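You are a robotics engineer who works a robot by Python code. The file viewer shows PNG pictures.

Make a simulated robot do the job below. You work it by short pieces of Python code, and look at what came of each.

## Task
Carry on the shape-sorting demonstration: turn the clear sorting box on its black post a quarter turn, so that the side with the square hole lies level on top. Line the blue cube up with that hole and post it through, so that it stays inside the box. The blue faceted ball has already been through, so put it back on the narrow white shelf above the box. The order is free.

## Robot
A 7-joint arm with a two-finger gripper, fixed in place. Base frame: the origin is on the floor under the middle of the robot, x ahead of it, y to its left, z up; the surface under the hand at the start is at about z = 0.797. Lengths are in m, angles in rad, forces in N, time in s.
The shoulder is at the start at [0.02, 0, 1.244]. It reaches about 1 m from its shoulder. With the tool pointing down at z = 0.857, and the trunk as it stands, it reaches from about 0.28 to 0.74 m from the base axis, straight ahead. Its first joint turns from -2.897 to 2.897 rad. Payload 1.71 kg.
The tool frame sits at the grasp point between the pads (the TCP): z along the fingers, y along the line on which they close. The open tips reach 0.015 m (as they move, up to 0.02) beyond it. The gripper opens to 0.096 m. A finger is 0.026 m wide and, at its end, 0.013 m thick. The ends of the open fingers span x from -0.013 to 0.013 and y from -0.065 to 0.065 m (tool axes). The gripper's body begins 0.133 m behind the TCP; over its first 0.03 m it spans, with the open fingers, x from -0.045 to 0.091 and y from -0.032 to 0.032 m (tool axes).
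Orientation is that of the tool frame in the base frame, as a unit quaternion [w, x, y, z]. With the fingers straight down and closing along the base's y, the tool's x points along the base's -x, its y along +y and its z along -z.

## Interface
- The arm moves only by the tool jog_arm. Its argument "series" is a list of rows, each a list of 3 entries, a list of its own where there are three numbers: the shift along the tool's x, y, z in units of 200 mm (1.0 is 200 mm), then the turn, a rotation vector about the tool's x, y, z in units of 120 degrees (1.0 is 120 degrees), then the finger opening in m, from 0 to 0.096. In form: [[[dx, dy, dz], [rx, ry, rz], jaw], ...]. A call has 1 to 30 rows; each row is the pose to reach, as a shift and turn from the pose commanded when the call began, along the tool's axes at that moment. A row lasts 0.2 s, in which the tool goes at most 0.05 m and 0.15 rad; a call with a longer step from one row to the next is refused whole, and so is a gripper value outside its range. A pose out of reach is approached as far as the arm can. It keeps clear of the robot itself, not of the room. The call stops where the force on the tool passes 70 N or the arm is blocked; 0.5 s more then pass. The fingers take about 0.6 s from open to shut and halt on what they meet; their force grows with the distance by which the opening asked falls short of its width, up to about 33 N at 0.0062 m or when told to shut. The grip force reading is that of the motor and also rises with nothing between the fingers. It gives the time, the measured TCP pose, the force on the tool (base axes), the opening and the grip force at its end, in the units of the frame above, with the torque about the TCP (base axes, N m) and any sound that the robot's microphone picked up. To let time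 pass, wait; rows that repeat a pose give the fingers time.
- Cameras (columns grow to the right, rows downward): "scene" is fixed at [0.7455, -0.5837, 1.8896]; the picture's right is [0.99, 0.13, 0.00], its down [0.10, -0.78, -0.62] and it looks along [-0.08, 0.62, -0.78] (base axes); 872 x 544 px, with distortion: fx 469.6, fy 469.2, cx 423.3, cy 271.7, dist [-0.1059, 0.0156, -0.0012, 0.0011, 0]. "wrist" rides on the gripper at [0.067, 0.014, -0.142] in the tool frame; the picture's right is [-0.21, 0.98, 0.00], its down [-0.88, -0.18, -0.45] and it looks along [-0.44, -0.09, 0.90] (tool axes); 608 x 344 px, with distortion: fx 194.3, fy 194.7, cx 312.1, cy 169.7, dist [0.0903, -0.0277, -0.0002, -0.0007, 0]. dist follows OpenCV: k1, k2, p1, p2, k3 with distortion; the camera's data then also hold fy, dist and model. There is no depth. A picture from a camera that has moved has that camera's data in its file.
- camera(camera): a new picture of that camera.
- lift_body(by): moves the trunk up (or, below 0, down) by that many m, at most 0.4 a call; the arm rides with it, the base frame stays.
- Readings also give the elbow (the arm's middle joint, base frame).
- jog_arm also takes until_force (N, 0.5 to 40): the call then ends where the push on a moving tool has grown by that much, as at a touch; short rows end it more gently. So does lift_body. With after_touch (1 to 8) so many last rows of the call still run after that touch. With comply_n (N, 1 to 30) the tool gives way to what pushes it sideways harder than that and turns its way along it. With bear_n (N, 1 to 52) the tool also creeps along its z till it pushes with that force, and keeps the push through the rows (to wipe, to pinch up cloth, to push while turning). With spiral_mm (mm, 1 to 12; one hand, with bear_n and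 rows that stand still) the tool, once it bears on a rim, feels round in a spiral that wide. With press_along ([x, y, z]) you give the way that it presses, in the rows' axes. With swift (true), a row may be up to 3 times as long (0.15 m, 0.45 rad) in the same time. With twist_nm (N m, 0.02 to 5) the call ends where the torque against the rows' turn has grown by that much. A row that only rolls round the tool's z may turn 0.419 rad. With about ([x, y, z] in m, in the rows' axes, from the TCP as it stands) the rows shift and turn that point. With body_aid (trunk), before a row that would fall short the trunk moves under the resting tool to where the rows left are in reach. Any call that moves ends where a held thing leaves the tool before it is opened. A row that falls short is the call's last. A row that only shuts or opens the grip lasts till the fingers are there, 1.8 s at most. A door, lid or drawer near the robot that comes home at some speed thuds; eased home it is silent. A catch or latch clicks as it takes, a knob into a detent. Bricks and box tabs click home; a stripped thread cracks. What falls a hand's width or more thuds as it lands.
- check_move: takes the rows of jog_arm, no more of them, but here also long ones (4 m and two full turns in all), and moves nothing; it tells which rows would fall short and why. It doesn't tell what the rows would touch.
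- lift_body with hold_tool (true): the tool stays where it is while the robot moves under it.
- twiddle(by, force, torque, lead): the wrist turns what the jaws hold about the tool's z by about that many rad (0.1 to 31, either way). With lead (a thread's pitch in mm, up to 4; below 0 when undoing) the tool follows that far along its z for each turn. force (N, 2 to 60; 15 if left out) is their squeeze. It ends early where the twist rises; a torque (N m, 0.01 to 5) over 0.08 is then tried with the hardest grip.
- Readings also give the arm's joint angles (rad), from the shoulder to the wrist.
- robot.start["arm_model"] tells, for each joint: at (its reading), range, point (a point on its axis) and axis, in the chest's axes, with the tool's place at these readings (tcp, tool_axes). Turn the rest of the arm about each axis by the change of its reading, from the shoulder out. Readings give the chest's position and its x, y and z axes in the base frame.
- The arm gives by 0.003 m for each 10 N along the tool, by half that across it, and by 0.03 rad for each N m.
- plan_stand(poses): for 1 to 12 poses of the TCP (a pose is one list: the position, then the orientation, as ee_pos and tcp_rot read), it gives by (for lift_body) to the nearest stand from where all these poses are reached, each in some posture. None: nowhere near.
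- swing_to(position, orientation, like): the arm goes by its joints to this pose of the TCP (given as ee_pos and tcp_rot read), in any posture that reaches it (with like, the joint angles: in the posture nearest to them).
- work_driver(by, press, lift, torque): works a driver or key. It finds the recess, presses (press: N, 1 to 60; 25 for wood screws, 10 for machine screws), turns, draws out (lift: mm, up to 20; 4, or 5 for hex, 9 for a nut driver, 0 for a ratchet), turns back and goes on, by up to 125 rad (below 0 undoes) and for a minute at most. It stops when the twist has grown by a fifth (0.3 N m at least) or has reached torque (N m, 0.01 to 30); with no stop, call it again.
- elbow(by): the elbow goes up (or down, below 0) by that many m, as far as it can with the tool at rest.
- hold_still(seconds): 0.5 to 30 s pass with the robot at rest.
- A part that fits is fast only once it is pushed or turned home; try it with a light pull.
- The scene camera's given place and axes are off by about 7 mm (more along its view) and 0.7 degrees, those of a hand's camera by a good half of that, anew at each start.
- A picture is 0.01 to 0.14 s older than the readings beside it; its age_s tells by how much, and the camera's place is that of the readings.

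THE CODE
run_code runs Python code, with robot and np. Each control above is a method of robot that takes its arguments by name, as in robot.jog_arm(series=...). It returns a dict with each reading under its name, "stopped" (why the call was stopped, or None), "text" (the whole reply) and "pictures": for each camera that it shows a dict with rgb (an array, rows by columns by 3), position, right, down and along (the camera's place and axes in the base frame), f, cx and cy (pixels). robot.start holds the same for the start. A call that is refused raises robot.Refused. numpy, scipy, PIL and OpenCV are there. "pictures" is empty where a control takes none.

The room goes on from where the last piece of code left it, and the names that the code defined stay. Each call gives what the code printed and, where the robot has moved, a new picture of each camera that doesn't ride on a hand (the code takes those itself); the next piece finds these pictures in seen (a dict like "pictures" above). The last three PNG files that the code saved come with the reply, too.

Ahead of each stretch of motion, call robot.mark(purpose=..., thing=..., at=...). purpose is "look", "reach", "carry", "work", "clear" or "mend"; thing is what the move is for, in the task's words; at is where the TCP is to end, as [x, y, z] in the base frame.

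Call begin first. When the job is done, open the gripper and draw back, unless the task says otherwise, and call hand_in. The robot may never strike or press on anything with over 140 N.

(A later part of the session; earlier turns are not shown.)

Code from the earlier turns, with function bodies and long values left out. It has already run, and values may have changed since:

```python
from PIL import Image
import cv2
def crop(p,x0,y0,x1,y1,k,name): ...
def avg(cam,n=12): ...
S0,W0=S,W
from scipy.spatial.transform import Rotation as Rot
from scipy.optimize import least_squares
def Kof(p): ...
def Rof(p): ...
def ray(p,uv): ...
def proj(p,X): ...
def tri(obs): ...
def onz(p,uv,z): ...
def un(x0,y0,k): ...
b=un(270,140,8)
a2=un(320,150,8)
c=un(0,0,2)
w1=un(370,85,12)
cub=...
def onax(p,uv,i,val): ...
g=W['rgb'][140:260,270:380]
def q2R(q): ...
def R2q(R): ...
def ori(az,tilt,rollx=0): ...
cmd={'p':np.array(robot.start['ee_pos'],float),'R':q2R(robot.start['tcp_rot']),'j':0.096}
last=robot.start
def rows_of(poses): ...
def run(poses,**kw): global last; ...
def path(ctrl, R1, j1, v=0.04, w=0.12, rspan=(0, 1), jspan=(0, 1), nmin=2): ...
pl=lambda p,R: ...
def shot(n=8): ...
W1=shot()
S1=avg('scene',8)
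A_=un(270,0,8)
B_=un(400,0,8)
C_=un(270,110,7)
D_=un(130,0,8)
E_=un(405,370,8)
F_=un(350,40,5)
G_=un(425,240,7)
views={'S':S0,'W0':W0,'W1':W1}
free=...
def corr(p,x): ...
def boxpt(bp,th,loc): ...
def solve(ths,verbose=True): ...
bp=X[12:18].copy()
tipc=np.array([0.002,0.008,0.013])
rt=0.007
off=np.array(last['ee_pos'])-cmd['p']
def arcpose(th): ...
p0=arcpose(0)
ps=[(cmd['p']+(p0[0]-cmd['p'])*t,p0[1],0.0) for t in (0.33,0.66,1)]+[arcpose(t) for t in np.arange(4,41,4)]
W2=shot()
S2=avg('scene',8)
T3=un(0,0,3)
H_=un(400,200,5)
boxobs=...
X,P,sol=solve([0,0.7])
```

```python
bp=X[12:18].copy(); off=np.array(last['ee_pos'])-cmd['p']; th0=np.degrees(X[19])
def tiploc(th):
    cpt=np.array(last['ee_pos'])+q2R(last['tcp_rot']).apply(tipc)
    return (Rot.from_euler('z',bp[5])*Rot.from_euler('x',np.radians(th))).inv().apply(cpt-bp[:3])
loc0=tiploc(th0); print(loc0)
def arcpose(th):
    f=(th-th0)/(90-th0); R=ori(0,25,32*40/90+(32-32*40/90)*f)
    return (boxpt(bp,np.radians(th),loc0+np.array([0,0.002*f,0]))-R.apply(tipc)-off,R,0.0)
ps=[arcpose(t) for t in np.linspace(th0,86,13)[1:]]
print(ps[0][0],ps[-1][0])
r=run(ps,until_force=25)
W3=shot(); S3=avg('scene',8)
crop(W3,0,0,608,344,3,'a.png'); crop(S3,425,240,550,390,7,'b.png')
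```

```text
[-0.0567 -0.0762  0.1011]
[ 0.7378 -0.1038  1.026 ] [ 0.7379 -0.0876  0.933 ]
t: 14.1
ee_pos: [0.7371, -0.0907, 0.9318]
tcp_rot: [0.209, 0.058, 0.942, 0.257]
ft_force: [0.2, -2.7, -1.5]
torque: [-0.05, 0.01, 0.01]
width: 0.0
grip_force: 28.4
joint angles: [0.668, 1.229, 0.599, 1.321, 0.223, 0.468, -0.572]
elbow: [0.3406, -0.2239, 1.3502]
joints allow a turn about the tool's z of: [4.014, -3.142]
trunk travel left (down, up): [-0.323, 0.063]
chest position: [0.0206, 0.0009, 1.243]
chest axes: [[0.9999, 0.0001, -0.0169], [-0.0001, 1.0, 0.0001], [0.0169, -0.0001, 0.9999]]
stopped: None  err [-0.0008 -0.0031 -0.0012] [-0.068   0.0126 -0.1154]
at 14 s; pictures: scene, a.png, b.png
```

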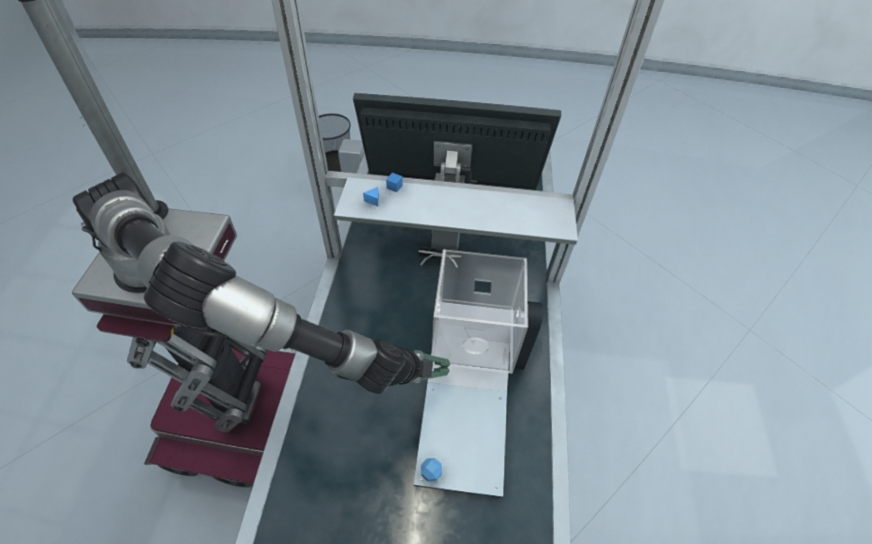

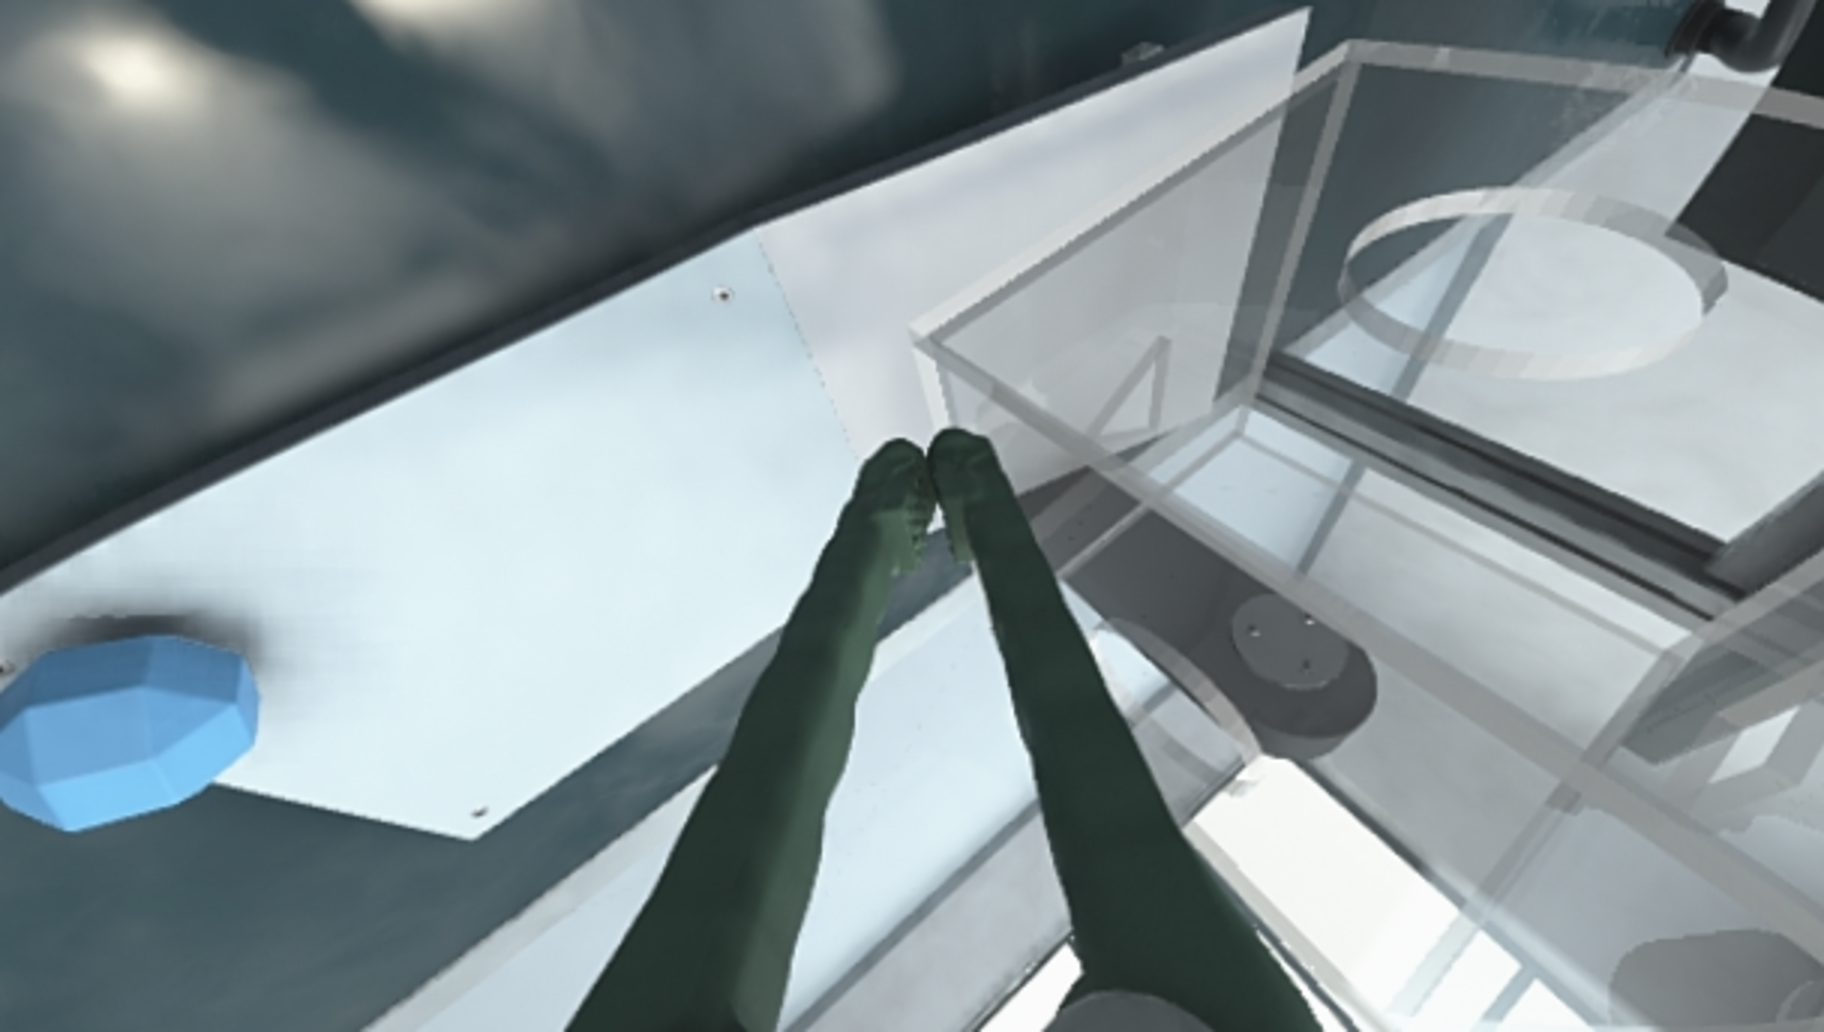

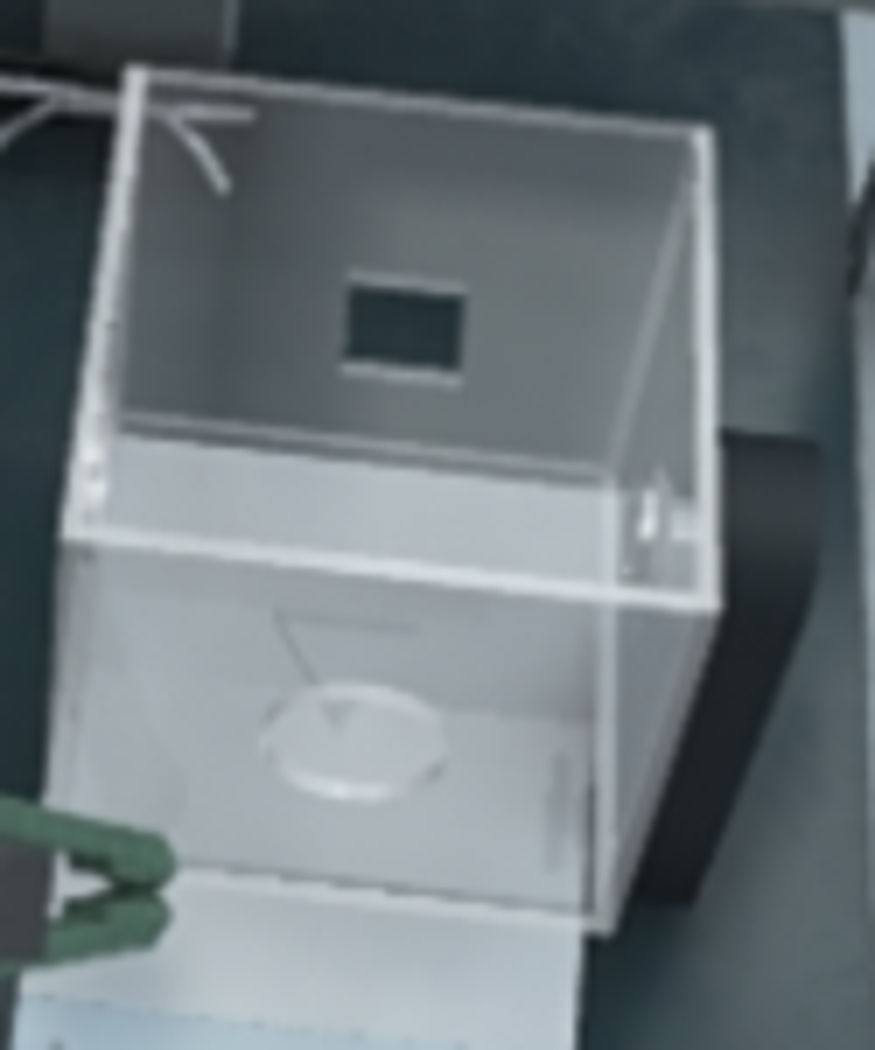

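```python
views['W3']=W3
for n,uv in {'pl2':(473,841),'sc1':(723,295),'sc2':(479,812),'pl3':(755,228)}.items(): free[n]['W3']=T3(*uv)
boxobs+=[((0,-1,1),'W3',2,T3(907,326)),((0,-1,-1),'W3',2,T3(1347,38)),
 ((0,1,-1),'S',2,G_(126,63)),((1,1,-1),'S',2,G_(714,125)),((1,1,1),'S',2,G_(722,609)),((0,1,1),'S',2,G_(61,535)),((1,-1,1),'S',2,G_(613,937))]
X,P,sol=solve([0,0.7,1.45])
print(np.round(sol.fun,1))
def draw_box(p,th,name,k=3,x=None):
    x=X if x is None else x
    q=corr(p,x); bp=x[12:18]; im=cv2.resize(np.clip(p['rgb'],0,255).astype(np.uint8),None,fx=k,fy=k,interpolation=cv2.INTER_CUBIC)
    import itertools
    cs=list(itertools.product((-1,1),repeat=3))
    for u,v in itertools.combinations(cs,2):
        if sum(i!=j for i,j in zip(u,v))==1:
            Ls=np.linspace(u,v,40)*[bp[3],bp[4],bp[4]]; Wp=boxpt(bp,th,Ls); cc=(Wp-q['position'])@Rof(q)
            ok=(cc[:,2]>0)&(np.linalg.norm(cc[:,:2],axis=1)<1.7*cc[:,2])
            if ok.sum()>1: cv2.polylines(im,[np.round(((proj(q,Wp[ok])+.5)*k-.5)*16).astype(np.int32)],False,(255,0,0),1,cv2.LINE_AA,4)
    Image.fromarray(im).save(name)
draw_box(W3,X[20],'a.png')
```

```text
rms 0.7742247631831798 max 2.224330339347347
scene [ 0.001  -0.0028  0.0017  0.0024  0.0041 -0.0075] 
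wrist [ 0.0041  0.0028 -0.0072  0.0055 -0.0057  0.0038] [0.0016 0.0015 0.0013 0.001  0.0015 0.0022]
box [0.7995 0.0313 0.9944 0.0945 0.0955 0.0002] [0.0018 0.0012 0.0008 0.0003 0.0003 0.0019] angles [-0.1503 38.8294 87.8952] [0.18   0.1897 0.2016]
pl1 [ 0.6991 -0.323   0.8206]
pl2 [ 0.8943 -0.3228  0.8203]
sc1 [ 0.7138 -0.0959  0.8213]
sc2 [ 0.8775 -0.3075  0.8212]
sc3 [ 0.7133 -0.3082  0.8214]
pl3 [ 0.6992 -0.0756  0.8206]
sh1 [0.4456 0.1643 1.1271]
sh2 [0.446  0.2991 1.1271]
sh3 [1.0016 0.1655 1.1272]
pr1 [0.5355 0.2455 1.1534]
pr2 [0.5054 0.2198 1.1533]
pr3 [0.5428 0.2066 1.1533]
ctA [0.5499 0.2709 1.1557]
ctB [0.5766 0.2619 1.1556]
ctC [0.5883 0.2869 1.1557]
ctD [0.5608 0.2993 1.1558]
cbA [0.55   0.2718 1.1271]
cbB [0.5759 0.2609 1.1271]
[ 0.1  0.9 -0.8 -0.6  0.9 -0.1  0.6 -0.7 -0.7 -1.6  0.3 -0.3  0.3  1.4 -0.1  1.8 -1.2 -0.9  1.3  0.6  0.4 -0.2 -0.5  0.5  0.2 -1.2  1.2 -0.5  0.1
  1.5  0.1  0.5 -0.1 -0.9  0.3  0.3  0.7  0.1 -0.9  0.4  0.7  0.4  1.3 -0.1 -0.7 -0.5  0.  -0.1 -0.1 -0.   0.6 -0.7 -0.5 -0.4  0.1  0.1  0.1 -0.1
  0.6  0.2 -0.1 -0.5  0.2 -1.  -0.5 -0.1  0.3 -0.1 -0.2 -0.3 -0.   0.3  0.1 -0.   0.3 -1.4 -0.7 -0.2 -0.5  0.2  0.2  0.4 -0.2  1.4  0.6  0.1  0.1
  0.  -0.  -0.1  0.3 -0.6 -0.4 -0.2  0.5 -0.7 -1.6 -0.8  0.2 -0.9 -0.4  1.  -0.1 -0.  -0.2 -1.   1.2  2.2  1.   0.5 -0.8  0.1 -0.6 -0.6 -0.5 -0.8
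 -0.2 -0.2  0.7 -1.2 -0.1  1.4  2.2  0.6  0.6  1.1  1.4 -1.4 -1.1  0.9  0.2  1.7  1.2  0.  -1.4 -0.7  0.1 -0.8 -0.8 -1.1 -1.5  2.   1.1  0.2 -1.2
 -0.4 -1.3  1.   0.2  1.5 -0.3 -0.7  0.3 -0.5  0.2  0.  -0.2  0.2 -0.  -0.   0.1  0.  -0.1  0.1 -0.2 -0.1  0.2  0.1 -0.2  0.   0.3 -0.7  0.2  0.3
  0.6 -1.1  1.6  1.1 -1.8  1.4 -1.4  0.9]
at 14 s; pictures: a.png
```

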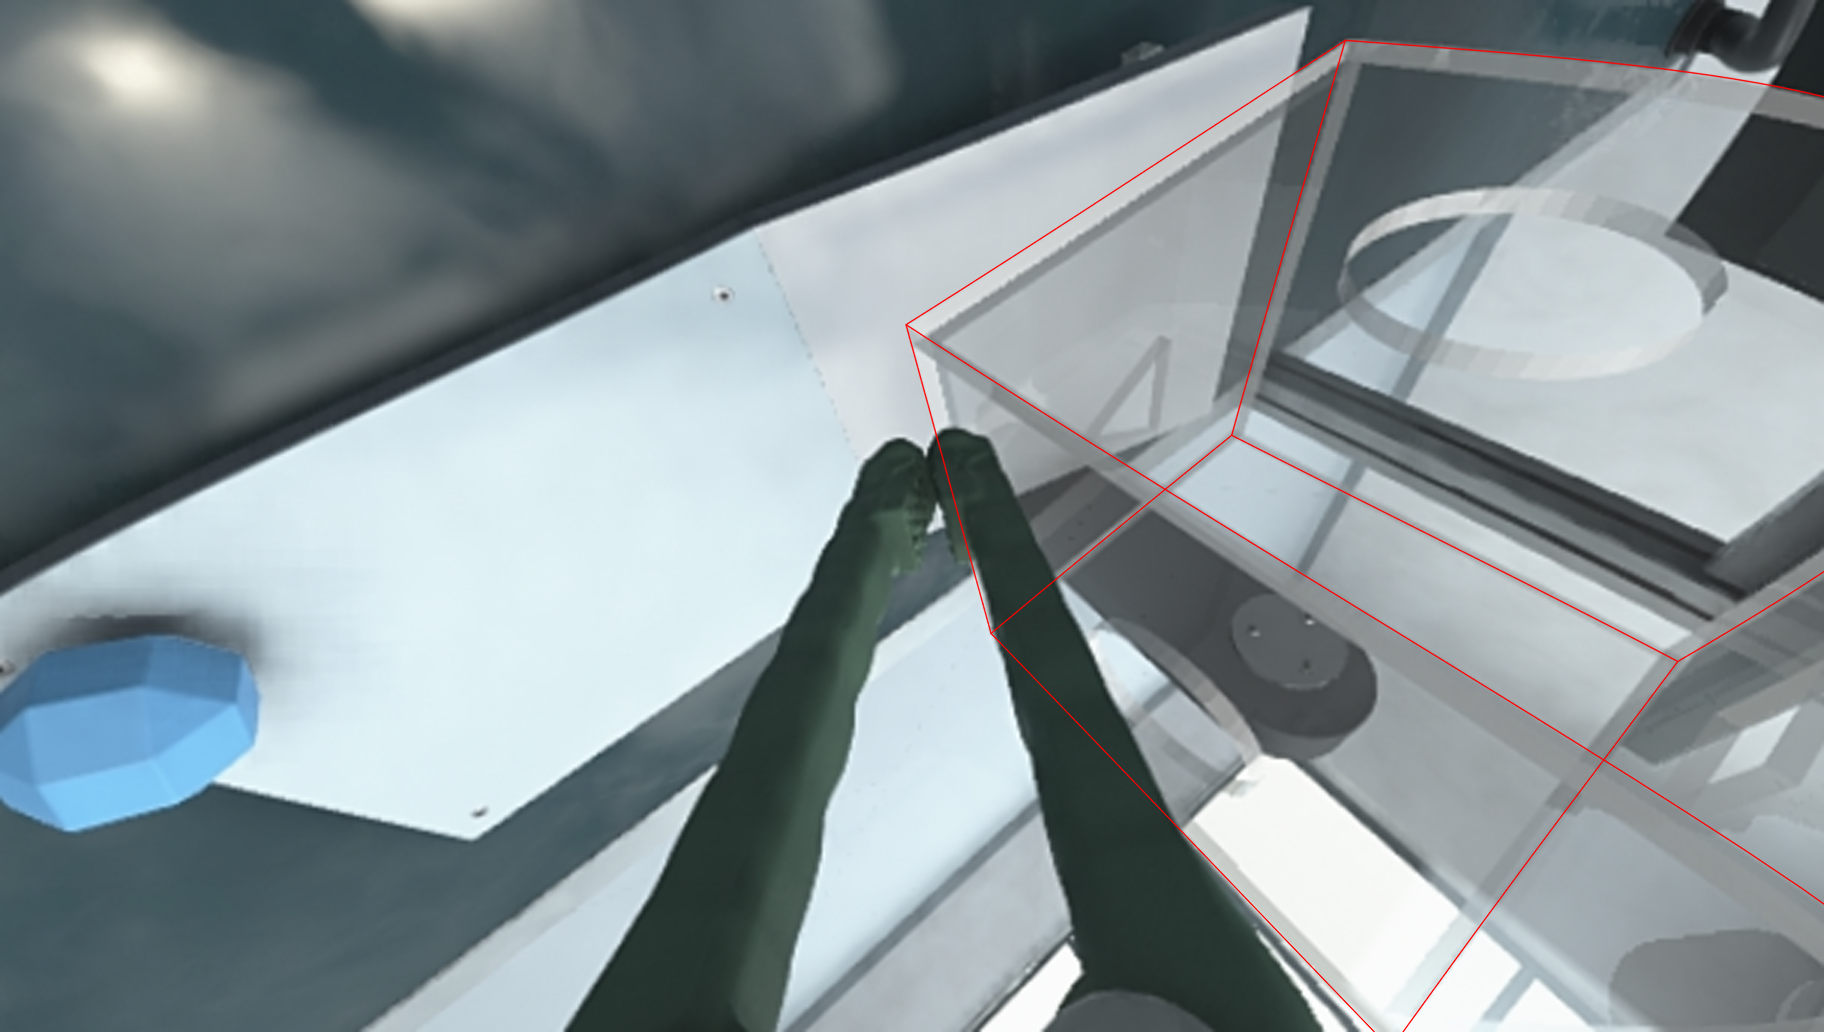

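```python
bp=X[12:18].copy(); th0=np.degrees(X[20]); loc0=tiploc(th0); print(loc0)
dv=boxpt(bp,np.radians(89.9),loc0)-boxpt(bp,np.radians(th0),loc0); print(dv)
r=run([(cmd['p']+dv*t,cmd['R'],0.0) for t in (0.55,1)])
W4=shot(); S4=avg('scene',8)
draw_box(W4,np.pi/2,'a.png'); crop(S4,425,240,550,390,7,'b.png')
```

```text
[-0.0587 -0.0733  0.1061]
[-0.      0.0025 -0.0038]
t: 14.7
ee_pos: [0.737, -0.0873, 0.9282]
tcp_rot: [0.21, 0.057, 0.942, 0.256]
ft_force: [1.1, -4.5, -0.6]
torque: [-0.07, 0.01, -0.03]
width: 0.0
grip_force: 28.3
joint angles: [0.665, 1.232, 0.6, 1.325, 0.223, 0.457, -0.572]
elbow: [0.3404, -0.2232, 1.3479]
joints allow a turn about the tool's z of: [4.014, -3.142]
trunk travel left (down, up): [-0.323, 0.063]
chest position: [0.0206, 0.0006, 1.243]
chest axes: [[0.9999, 0.0001, -0.0169], [-0.0001, 1.0, 0.0004], [0.0169, -0.0004, 0.9999]]
heard: click
stopped: None  err [-0.0009 -0.0022 -0.001 ] [-0.2064 -0.1183 -0.0609]
at 15 s; pictures: scene, a.png, b.png
```

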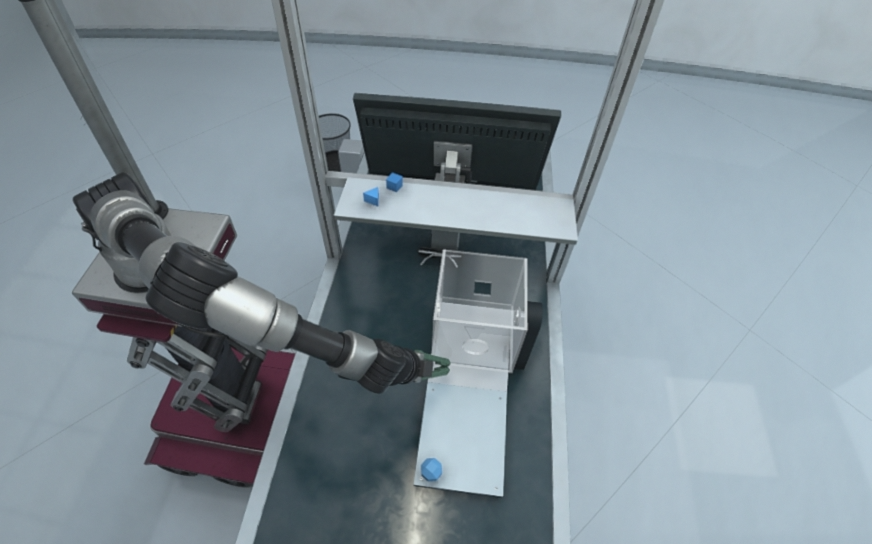

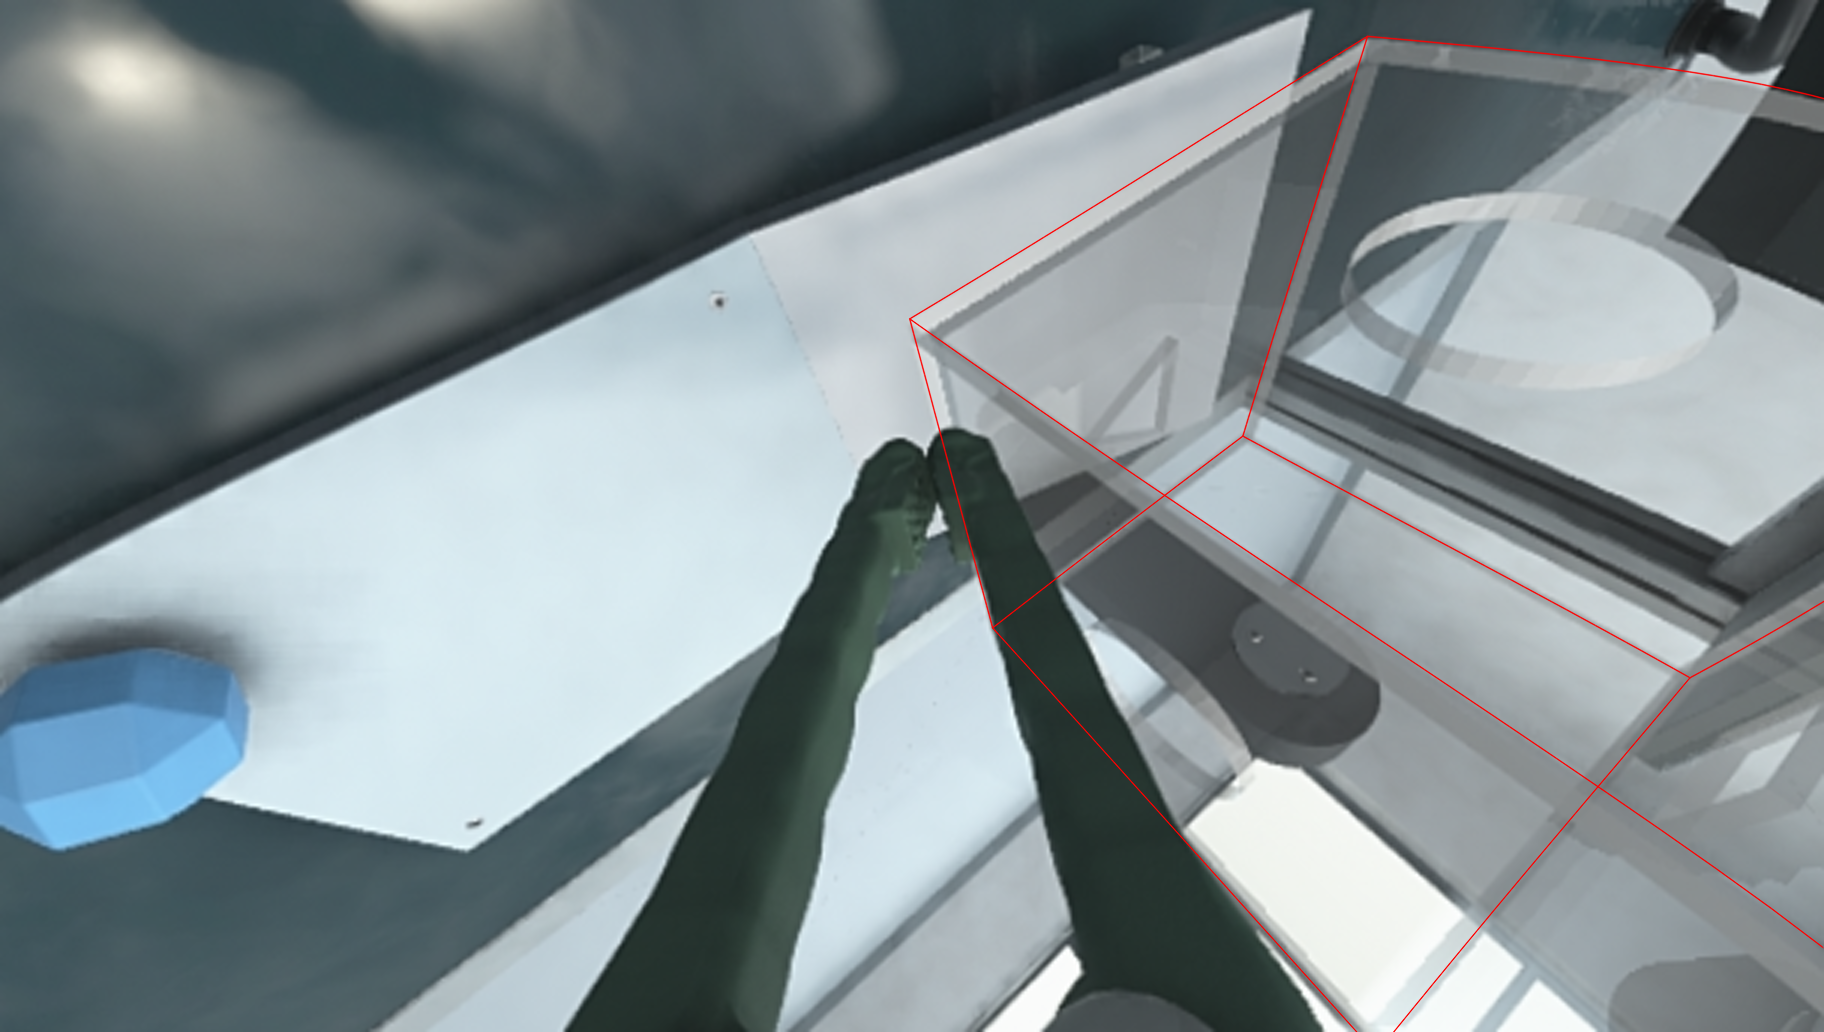

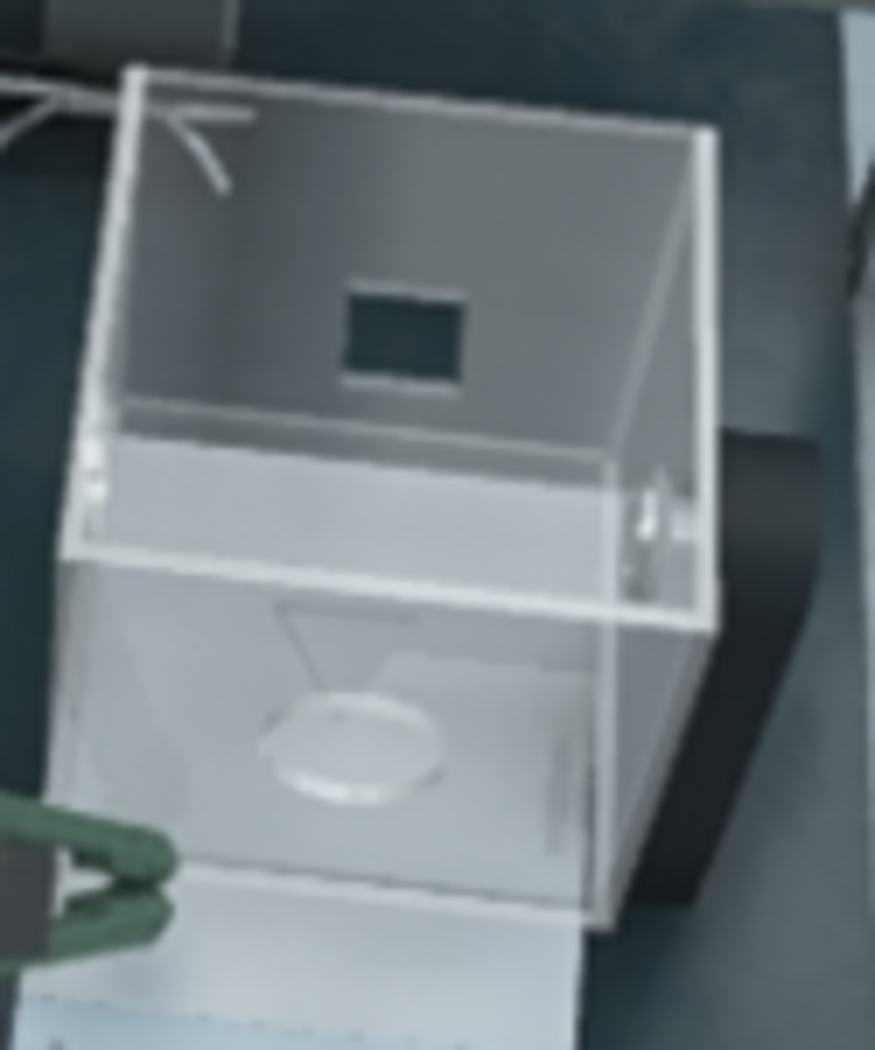

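```python
import itertools
from scipy.spatial import ConvexHull
from scipy import ndimage as ndi
q_=1/(1+2**.5)
RV=np.array(sorted({tuple(np.array(p)*s) for p in itertools.permutations((1,q_,q_)) for s in itertools.product((-1,1),repeat=3)}))
CV=np.array(list(itertools.product((-1,1),repeat=3)),float)
def edges_of(V):
    D=np.linalg.norm(V[:,None]-V[None],axis=2); m=D[D>1e-6].min(); return [(i,j) for i in range(len(V)) for j in range(i) if abs(D[i,j]-m)<1e-6]
def blue_contour(p,near,k=6,thr=52):
    im=cv2.resize(p['rgb'].astype(np.float32),None,fx=k,fy=k,interpolation=cv2.INTER_LINEAR)
    m=((im[...,2]-im[...,0])>thr).astype(np.uint8)
    cs,_=cv2.findContours(m,cv2.RETR_EXTERNAL,cv2.CHAIN_APPROX_NONE)
    cs=[(c_[:,0]+.5)/k-.5 for c_ in cs if cv2.contourArea(c_)>40*k*k]
    c_=min(cs,key=lambda c_:np.linalg.norm(c_.mean(0)-near)); h,w=p['rgb'].shape[:2]
    c_=c_[(c_[:,0]>2)&(c_[:,1]>2)&(c_[:,0]<w-3)&(c_[:,1]<h-3)]
    return c_[::max(1,len(c_)//80)]
def hulld(uv,pts):
    E=ConvexHull(uv).equations; return (pts@E[:,:2].T+E[:,2]).max(1)
def ballV(x,mode): return x[:3]+(Rot.from_euler('z',x[3])*Rot.from_euler('x',mode,degrees=True)).apply(RV)*x[4]
def overlay(p,V,k=8,pad=14):
    q=corr(p,X); uv=proj(q,V); h,w=p['rgb'].shape[:2]
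    x0,y0=np.maximum(uv.min(0)-pad,0).astype(int); x1,y1=np.minimum(uv.max(0)+pad,[w,h]).astype(int)
    im=cv2.resize(np.clip(p['rgb'][y0:y1,x0:x1],0,255).astype(np.uint8),None,fx=k,fy=k,interpolation=cv2.INTER_CUBIC)
    E=ConvexHull(V).equations; vis=E[E[:,:3]@q['position']+E[:,3]>0]
    for i,j in edges_of(V):
        if np.any((np.abs(vis[:,:3]@V[i]+vis[:,3])<1e-6)&(np.abs(vis[:,:3]@V[j]+vis[:,3])<1e-6)):
            cv2.polylines(im,[np.round(((uv[[i,j]]-[x0,y0]+.5)*k-.5)*16).astype(np.int32)],False,(255,0,0),1,cv2.LINE_AA,4)
    return im
def side(ims,name):
    H=max(i.shape[0] for i in ims); Image.fromarray(np.hstack([np.pad(i,((0,H-i.shape[0]),(0,4),(0,0))) for i in ims])).save(name)
b0=np.array([0.732,-0.292,0.845]); bv=[S0,W1,W2,W3]
qs=[corr(p,X) for p in bv]; cts=[blue_contour(p,proj(q,b0)[0]) for p,q in zip(bv,qs)]
out=[]
for mode in (0,45):
    for yaw in np.radians(np.arange(-90,90,15)):
        s=least_squares(lambda x:np.concatenate([hulld(proj(q,ballV(x,mode)),c_) for q,c_ in zip(qs,cts)]),np.r_[b0,yaw,0.023],x_scale=[.01,.01,.01,.3,.01])
        out.append((s.cost,mode,s.x))
out.sort(key=lambda t:t[0])
for o in out[:12]: print(round(o[0],1),o[1],o[2],np.degrees(o[2][3]))
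bm,bx=out[0][1],out[0][2]
side([overlay(p,ballV(bx,bm),6) for p in bv],'a.png')
```

```text
23.4 0 [ 0.7343 -0.2917  0.8449 -0.5724  0.0223] -32.795265403854295
23.4 0 [ 0.7343 -0.2917  0.8449  0.9984  0.0223] 57.204733760099025
23.4 0 [ 0.7343 -0.2917  0.8449 -0.5724  0.0223] -32.795266924567535
23.4 0 [ 0.7343 -0.2917  0.8449  0.9984  0.0223] 57.204733037272355
23.4 0 [ 0.7343 -0.2917  0.8449  0.9984  0.0223] 57.20472485286441
23.4 0 [ 0.7343 -0.2917  0.8449 -0.5724  0.0223] -32.795276635256144
75.4 45 [ 0.7344 -0.2915  0.845   1.038   0.0223] 59.47202592243076
75.4 45 [ 0.7344 -0.2915  0.845   1.0434  0.0223] 59.78262705802071
75.7 0 [ 0.7343 -0.2917  0.8451  0.209   0.0223] 11.9747669967727
75.7 0 [ 0.7343 -0.2917  0.8451 -1.3618  0.0223] -78.02523394554379
75.7 0 [ 0.7343 -0.2917  0.8451 -1.3618  0.0223] -78.02515135588341
75.7 0 [ 0.7343 -0.2917  0.8451  0.209   0.0223] 11.974849972688874
at 15 s; pictures: a.png
```

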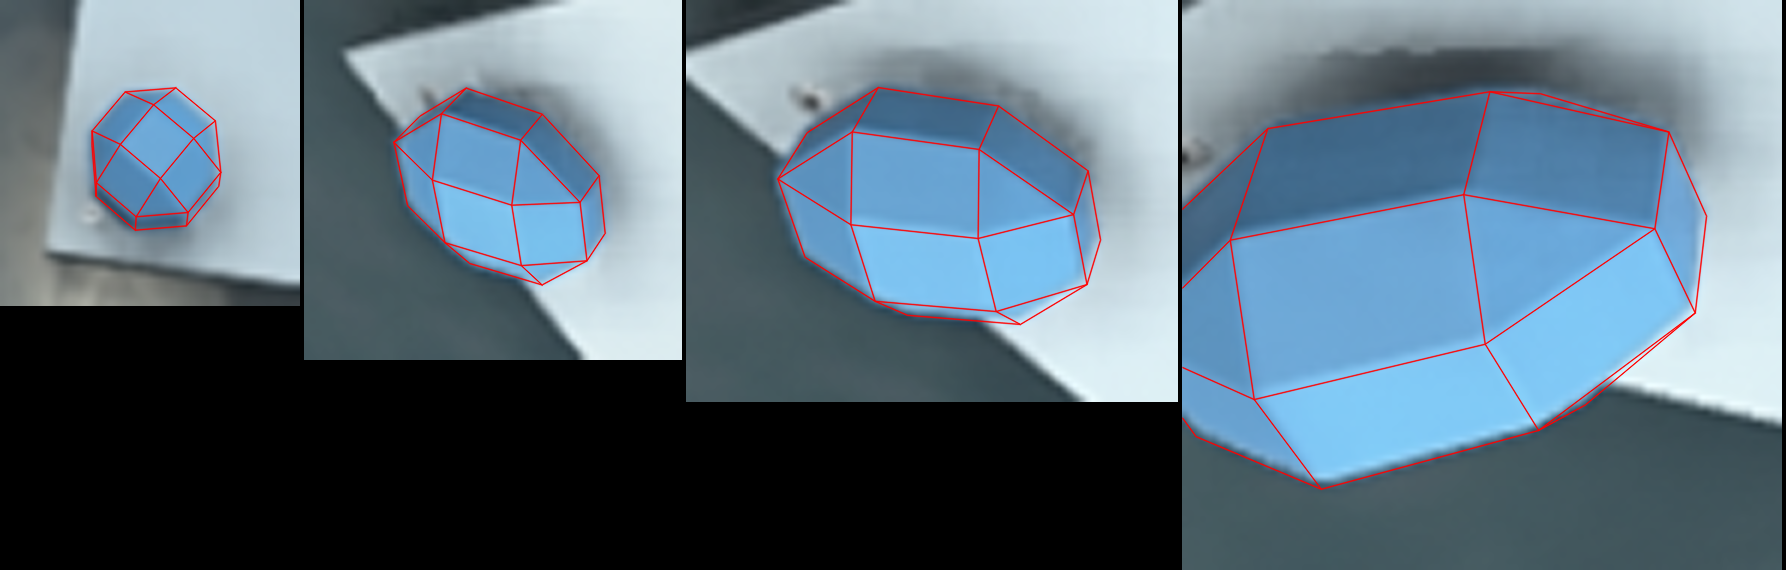

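```python
Rb=ori(-32.8,25); db=Rb.apply([0,0,1]); gb=bx[:3]-0.0045*db
ps=path([[0.73,-0.20,0.96],gb-0.12*db,gb-0.07*db,gb],Rb,0.072,v=0.035,rspan=(0.05,0.75),jspan=(0.2,0.65))
for p in ps: print(p[0],round(p[2],3))
ck=robot.check_move(series=rows_of(ps))['text']; print(ck)
if ck.startswith('every'):
    robot.mark(purpose='reach',thing='blue faceted ball',at=list(map(float,gb)))
    r=run(ps)
    W5=shot(); S5=avg('scene',8)
    crop(W5,0,0,608,344,3,'a.png'); side([overlay(W5,ballV(bx,bm),6,60)],'b.png')
```

```text
[ 0.7376 -0.0893  0.9303] 0.0
[ 0.7365 -0.1016  0.9335] 0.0
[ 0.734  -0.1223  0.9383] 0.0
[ 0.7296 -0.149   0.9434] 0.007
[ 0.7241 -0.176   0.9468] 0.023
[ 0.7179 -0.2031  0.9473] 0.04
[ 0.712  -0.2298  0.9428] 0.056
[ 0.7091 -0.254   0.9298] 0.072
[ 0.7121 -0.2709  0.9083] 0.072
[ 0.7196 -0.2811  0.8839] 0.072
[ 0.7267 -0.2867  0.8645] 0.072
[ 0.7312 -0.2897  0.8529] 0.072
[ 0.7327 -0.2906  0.849 ] 0.072
every row is in reach
t: 18.1
ee_pos: [0.7309, -0.2922, 0.8483]
tcp_rot: [0.209, 0.275, 0.936, -0.06]
ft_force: [-0.5, 0.5, 0.5]
torque: [0.01, 0.01, -0.01]
width: 0.0723
grip_force: 0.1
joint angles: [0.278, 1.286, -0.182, 1.155, 0.236, 0.271, 0.072]
elbow: [0.4009, -0.1126, 1.3198]
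joints allow a turn about the tool's z of: [3.491, -4.014]
trunk travel left (down, up): [-0.323, 0.063]
chest position: [0.0204, 0.001, 1.243]
chest axes: [[0.9999, 0.0, -0.0167], [0.0, 1.0, 0.0], [0.0167, 0.0, 0.9999]]
stopped: None  err [-0.0018 -0.0016 -0.0007] [ 0.0565 -0.1909  0.0875]
at 18 s; pictures: scene, a.png, b.png
```

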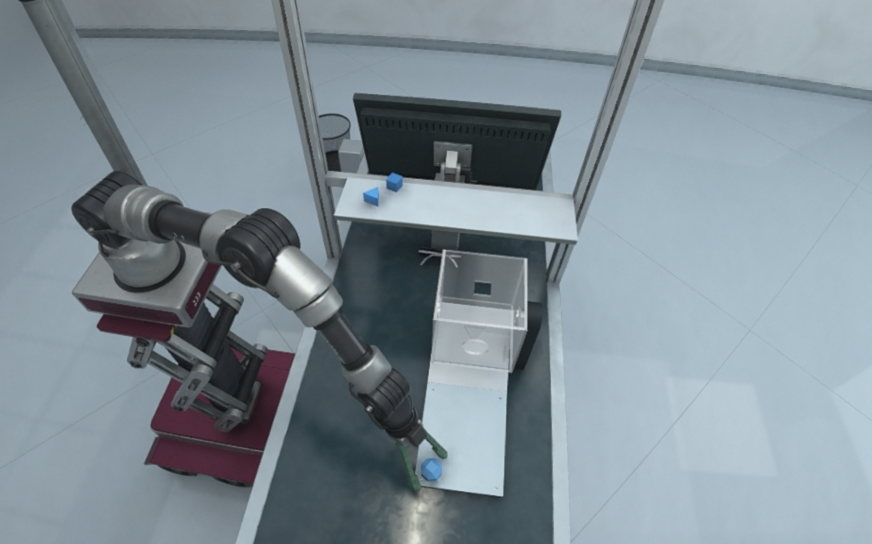

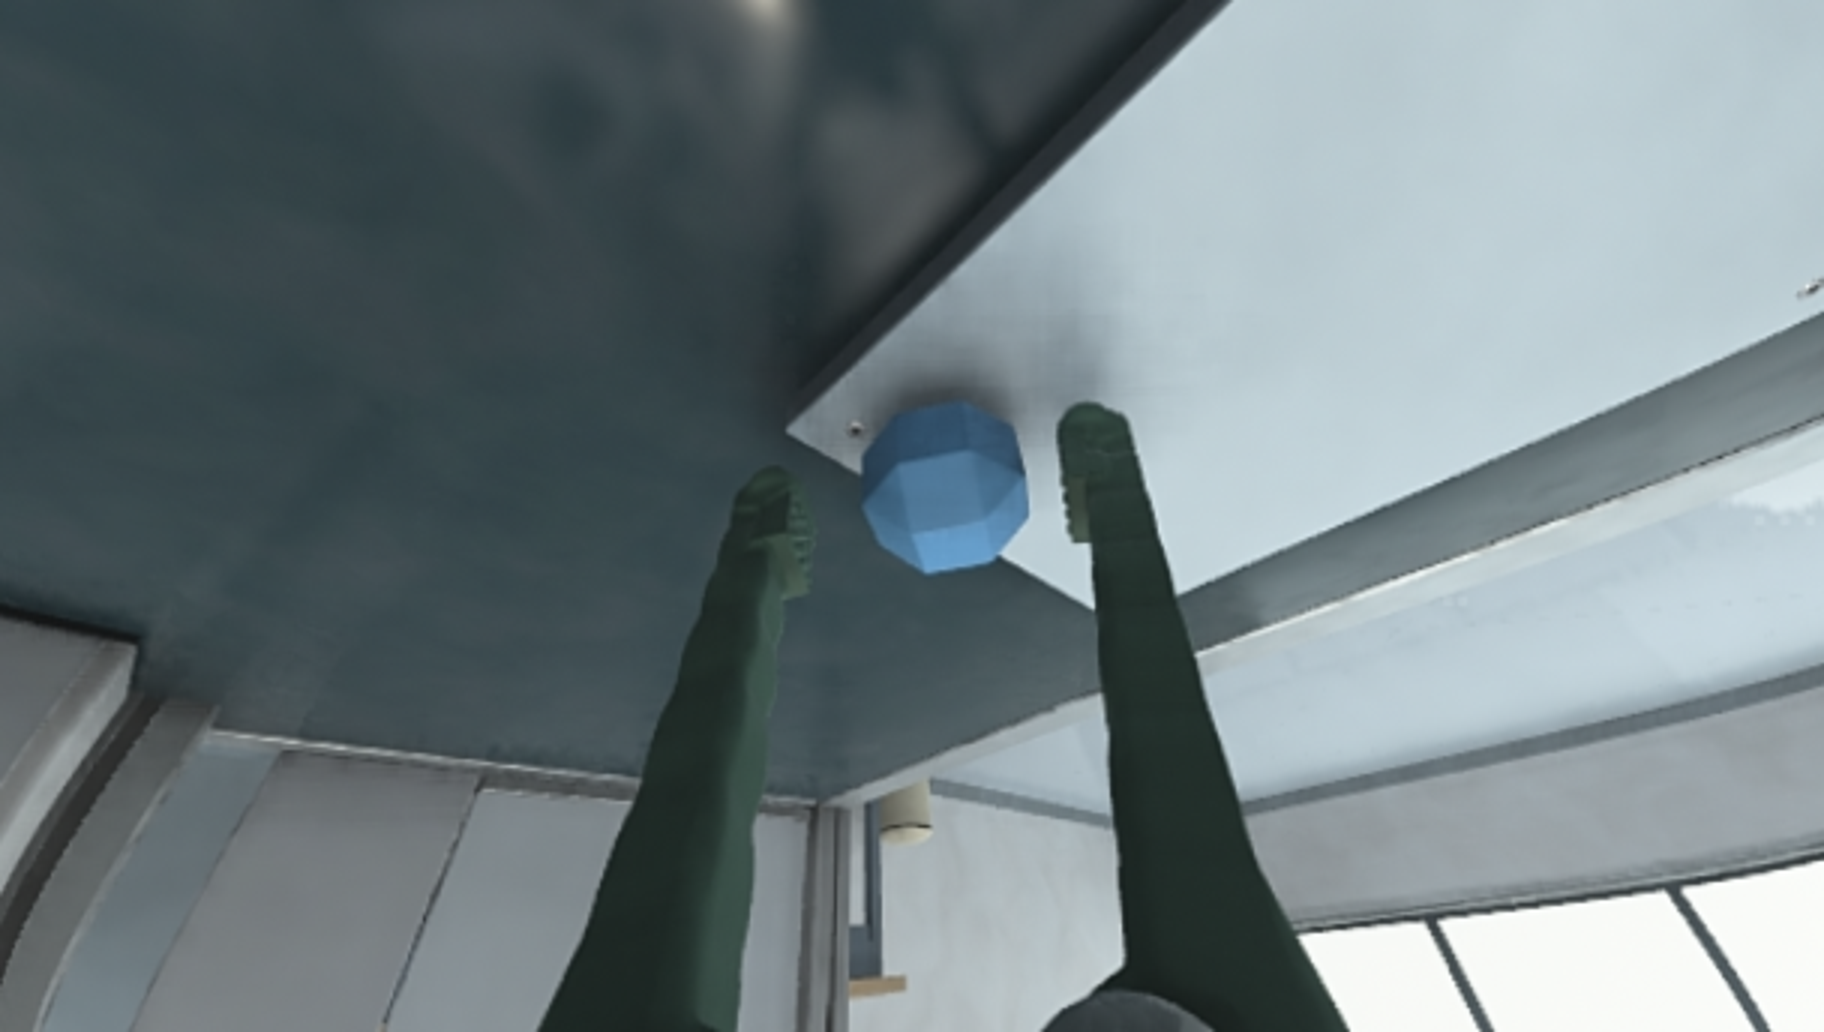

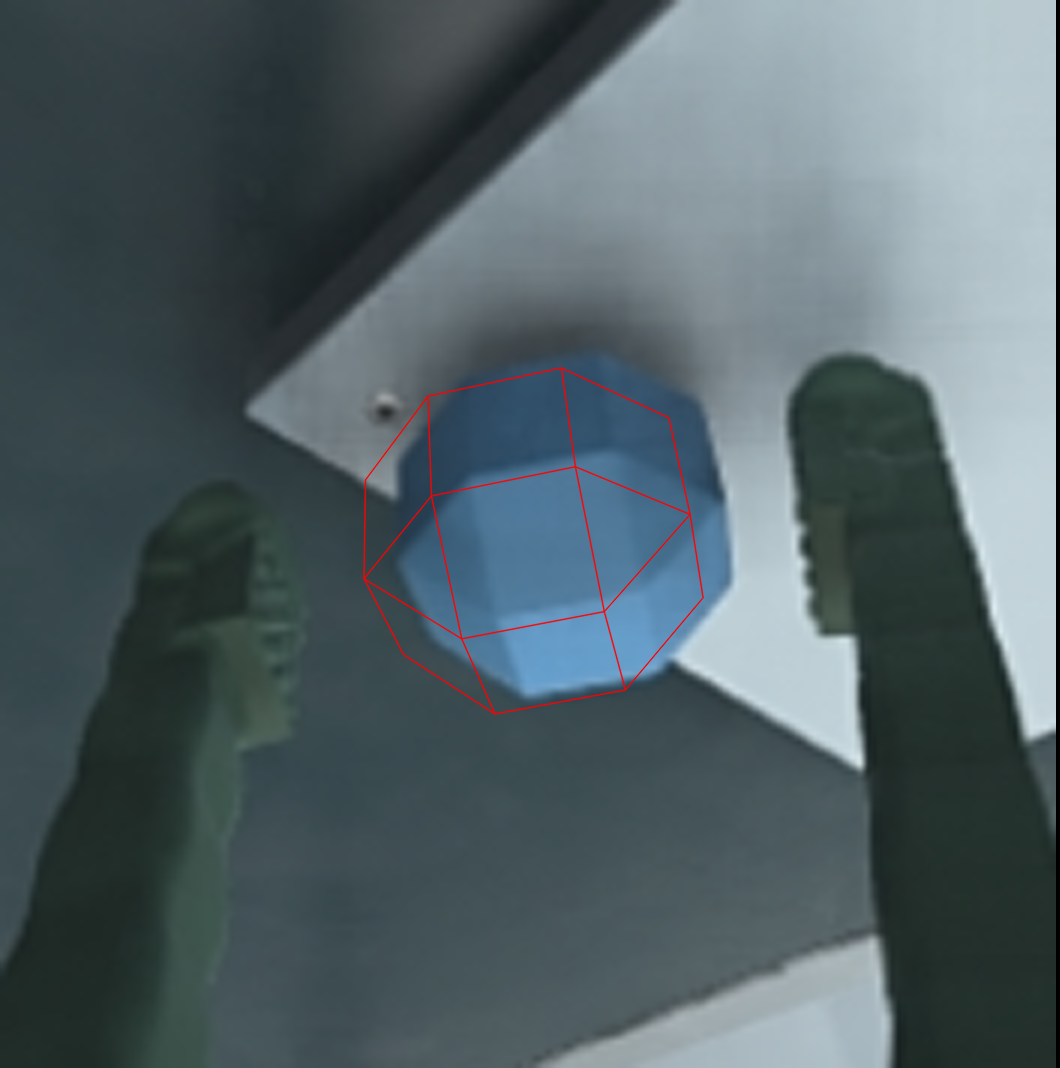

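```python
views['W5']=W5
for n,uv in {'pl1':(785,431),'sc3':(855,430)}.items(): free[n]['W5']=T3(*uv)
free['sc4']={'S':E_(762,226),'W5':T3(1811,290),'W2':T3(882,413)}
cts.append(blue_contour(W5,T3(945,490),thr=42)); bv.append(W5)
def fitball1(p,c_):
    q=corr(p,X); s=least_squares(lambda x:hulld(proj(q,ballV(np.r_[x,bx[3:]],0)),c_),bx[:3],x_scale=.01,loss='soft_l1',f_scale=.3); return tuple(proj(q,s.x)[0]),s
free['ball']={}
for n,p,c_ in zip(['S','W1','W2','W3','W5'],bv,cts):
    uv,s=fitball1(p,c_); free['ball'][n]=uv; print(n,uv,s.x,s.cost)
X,P,sol=solve([0,0.7,1.45])
print(np.round(sol.fun,1))
for p in (W0,W1,W2,W3,W5):
    print(p['R'].inv().apply(p['position']-p['ee']), p['R'].inv().apply(corr(p,X)['position']-p['ee']), p['R'].inv().apply(p['along']))
def toolpt(p,uv,i,val,x=None):
    o,d=ray(corr(p,X if x is None else x),uv); o=p['R'].inv().apply(o-p['ee']); d=p['R'].inv().apply(d); return o+d*(val-o[i])/d[i]
print('closed tips meet',toolpt(W1,C_(271,297),2,0.012),toolpt(W1,C_(271,297),2,0.012,np.zeros(12)))
print('ball in tool',W5['R'].inv().apply(P['ball']-W5['ee']))
```

```text
S (np.float64(431.3058213735301), np.float64(468.73615759755137)) [ 0.734  -0.292   0.8477] 2.15934168182514
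W1 (np.float64(168.25975849492946), np.float64(65.75624815981134)) [ 0.7344 -0.2905  0.8475] 2.1626920664853575
W2 (np.float64(129.56474337579346), np.float64(118.86637515502206)) [ 0.7343 -0.2922  0.8448] 2.583482878949319
W3 (np.float64(41.5614738491534), np.float64(242.4624855339648)) [ 0.7343 -0.2916  0.8447] 1.4207666685881974
W5 (np.float64(314.994591976588), np.float64(162.5764220484155)) [ 0.7377 -0.288   0.8435] 12.80999013546153
rms 0.8778612374157196 max 3.9274689140459174
scene [ 0.0078 -0.0016 -0.0008  0.0018  0.0045 -0.0109] 
wrist [ 0.004   0.0078 -0.001   0.0043 -0.0034  0.0028] [0.0009 0.0012 0.0006 0.001  0.0012 0.0013]
box [0.8075 0.0305 0.9941 0.0947 0.0956 0.0025] [0.0011 0.0008 0.0007 0.0002 0.0002 0.0017] angles [-0.1207 38.8302 87.8663] [0.1561 0.1695 0.1782]
pl1 [ 0.7082 -0.3246  0.8195]
pl2 [ 0.9039 -0.3243  0.8193]
sc1 [ 0.7223 -0.097   0.8205]
sc2 [ 0.8868 -0.3088  0.8205]
sc3 [ 0.7225 -0.3096  0.8206]
pl3 [ 0.7078 -0.0766  0.8194]
sh1 [0.4527 0.1625 1.1272]
sh2 [0.453  0.2966 1.1272]
sh3 [1.0095 0.1653 1.1274]
pr1 [0.5422 0.2438 1.1529]
pr2 [0.5122 0.218  1.1528]
pr3 [0.5495 0.2051 1.1528]
ctA [0.5565 0.2691 1.1552]
ctB [0.5831 0.2603 1.1551]
ctC [0.5948 0.2852 1.1552]
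ctD [0.5673 0.2974 1.1552]
cbA [0.5566 0.2698 1.1272]
cbB [0.5825 0.2591 1.1272]
sc4 [ 0.8862 -0.0966  0.8222]
ball [ 0.7432 -0.2931  0.8441]
[ 0.1  0.8 -0.7 -1.   1.1 -0.1 -0.1  0.3  0.6 -0.2 -0.8 -1.9  0.2 -0.5  0.6  1.2 -0.2  1.5 -1.1 -1.4  1.2  0.5  0.4  0.2 -0.5  0.7  0.1 -1.5  1.1
 -0.6  0.4  1.6  0.3  0.2  0.2 -1.   1.   0.8 -1.2 -0.1  0.8 -0.  -0.7 -0.  -0.   1.1  1.3 -0.2 -0.6 -0.2  0.2 -0.6 -0.4 -0.1  0.7 -0.7 -0.5 -0.4
  0.3  0.3  0.1 -0.6  0.5  0.3 -0.  -0.4  0.2 -0.9 -0.5 -0.1  0.2 -0.1 -0.1 -0.1 -0.2  0.5  0.3  0.1  0.1 -1.1 -0.5 -0.  -0.8  0.6  0.5  0.7 -0.4
  1.9  0.8  0.3 -0.2 -0.1  0.   0.1 -0.1 -0.7 -0.3  0.1 -0.5 -0.6 -0.2 -0.   0.4  0.5  0.2  0.4 -0.5 -1.9  1.  -0.3  0.4  1.  -0.5 -0.2  0.8 -0.9
 -1.4 -0.7  0.3 -0.7 -0.   0.8 -0.4 -0.1 -0.3  0.4  1.3  3.9  0.3  2.5 -1.8  1.8 -1.5  0.2 -0.3 -1.3 -0.1 -0.7  0.6 -2.1 -0.2  0.8  2.2  0.   0.6
  1.4  1.3 -2.  -1.6  0.2  0.1  1.4  1.7 -0.2 -1.1 -0.5  0.  -0.8 -0.6 -0.5 -1.   1.4  1.4  0.  -1.  -0.3 -1.1  1.1  0.6  1.2 -0.6 -0.7  0.2 -0.3
  0.1 -0.1 -0.2  0.2 -0.1 -0.   0.4 -0.  -0.1  0.1 -0.2 -0.1  0.2  0.2 -0.2  0.   2.  -0.4 -0.1  0.3  0.6 -1.6  1.6  3.1 -0.3  1.1 -0.8  0.7]
[ 0.0678  0.0143 -0.1413] [ 0.0606  0.0169 -0.1456] [-0.4358 -0.0924  0.8953]
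[ 0.0665  0.0152 -0.1425] [ 0.0593  0.0178 -0.1469] [-0.4364 -0.0937  0.8949]
[ 0.0672  0.0142 -0.1421] [ 0.06    0.0168 -0.1465] [-0.4351 -0.0927  0.8956]
[ 0.0673  0.0153 -0.1409] [ 0.0601  0.0179 -0.1452] [-0.4325 -0.0916  0.8969]
[ 0.0666  0.016  -0.1418] [ 0.0594  0.0186 -0.1461] [-0.4332 -0.0934  0.8965]
closed tips meet [0.0003 0.0011 0.012 ] [ 0.0083 -0.0007  0.012 ]
ball in tool [-0.008   0.0059  0.0084]
at 18 s; pictures: none, as the robot has not moved
```

```python
def fing(Sp,Wp,x,k=10,half=24):
    q=corr(Sp,x); uv=proj(q,Wp['ee']-0.01*Wp['R'].apply([0,0,1]))[0]; x0,y0=(uv-half).astype(int)
    im=cv2.resize(np.clip(Sp['rgb'][y0:y0+2*half,x0:x0+2*half]*1.3,0,255).astype(np.uint8),None,fx=k,fy=k,interpolation=cv2.INTER_CUBIC)
    for sg in (-1,1):
        y=sg*(Wp['w']/2+0.008)
        for L in ([[0,y,0.016],[0,y,-0.03]],[[-.013,y,0],[.013,y,0]]):
            u=proj(q,Wp['ee']+Wp['R'].apply(L)); cv2.polylines(im,[np.round(((u-[x0,y0]+.5)*k-.5)*16).astype(np.int32)],False,(255,0,0),1,cv2.LINE_AA,4)
    return im
side([fing(S1,W1,X),fing(S2,W2,X),fing(S4,W4,X)],'a.png')
side([fing(S0,W0,X,8,45),fing(S5,W5,X,12,32)],'b.png')
g=np.clip(W0['rgb']*2.2,0,255); crop(g,215,120,410,220,8,'c.png')
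```

```text
Traceback (most recent call last):
  File "code18", line 11, in <module>
    side([fing(S0,W0,X,8,45),fing(S5,W5,X,12,32)],'b.png')
          ~~~~^^^^^^^^^^^^^^
  File "code18", line 6, in fing
    y=sg*(Wp['w']/2+0.008)
          ~~^^^^^
KeyError: 'w'
at 18 s; pictures: a.png
```

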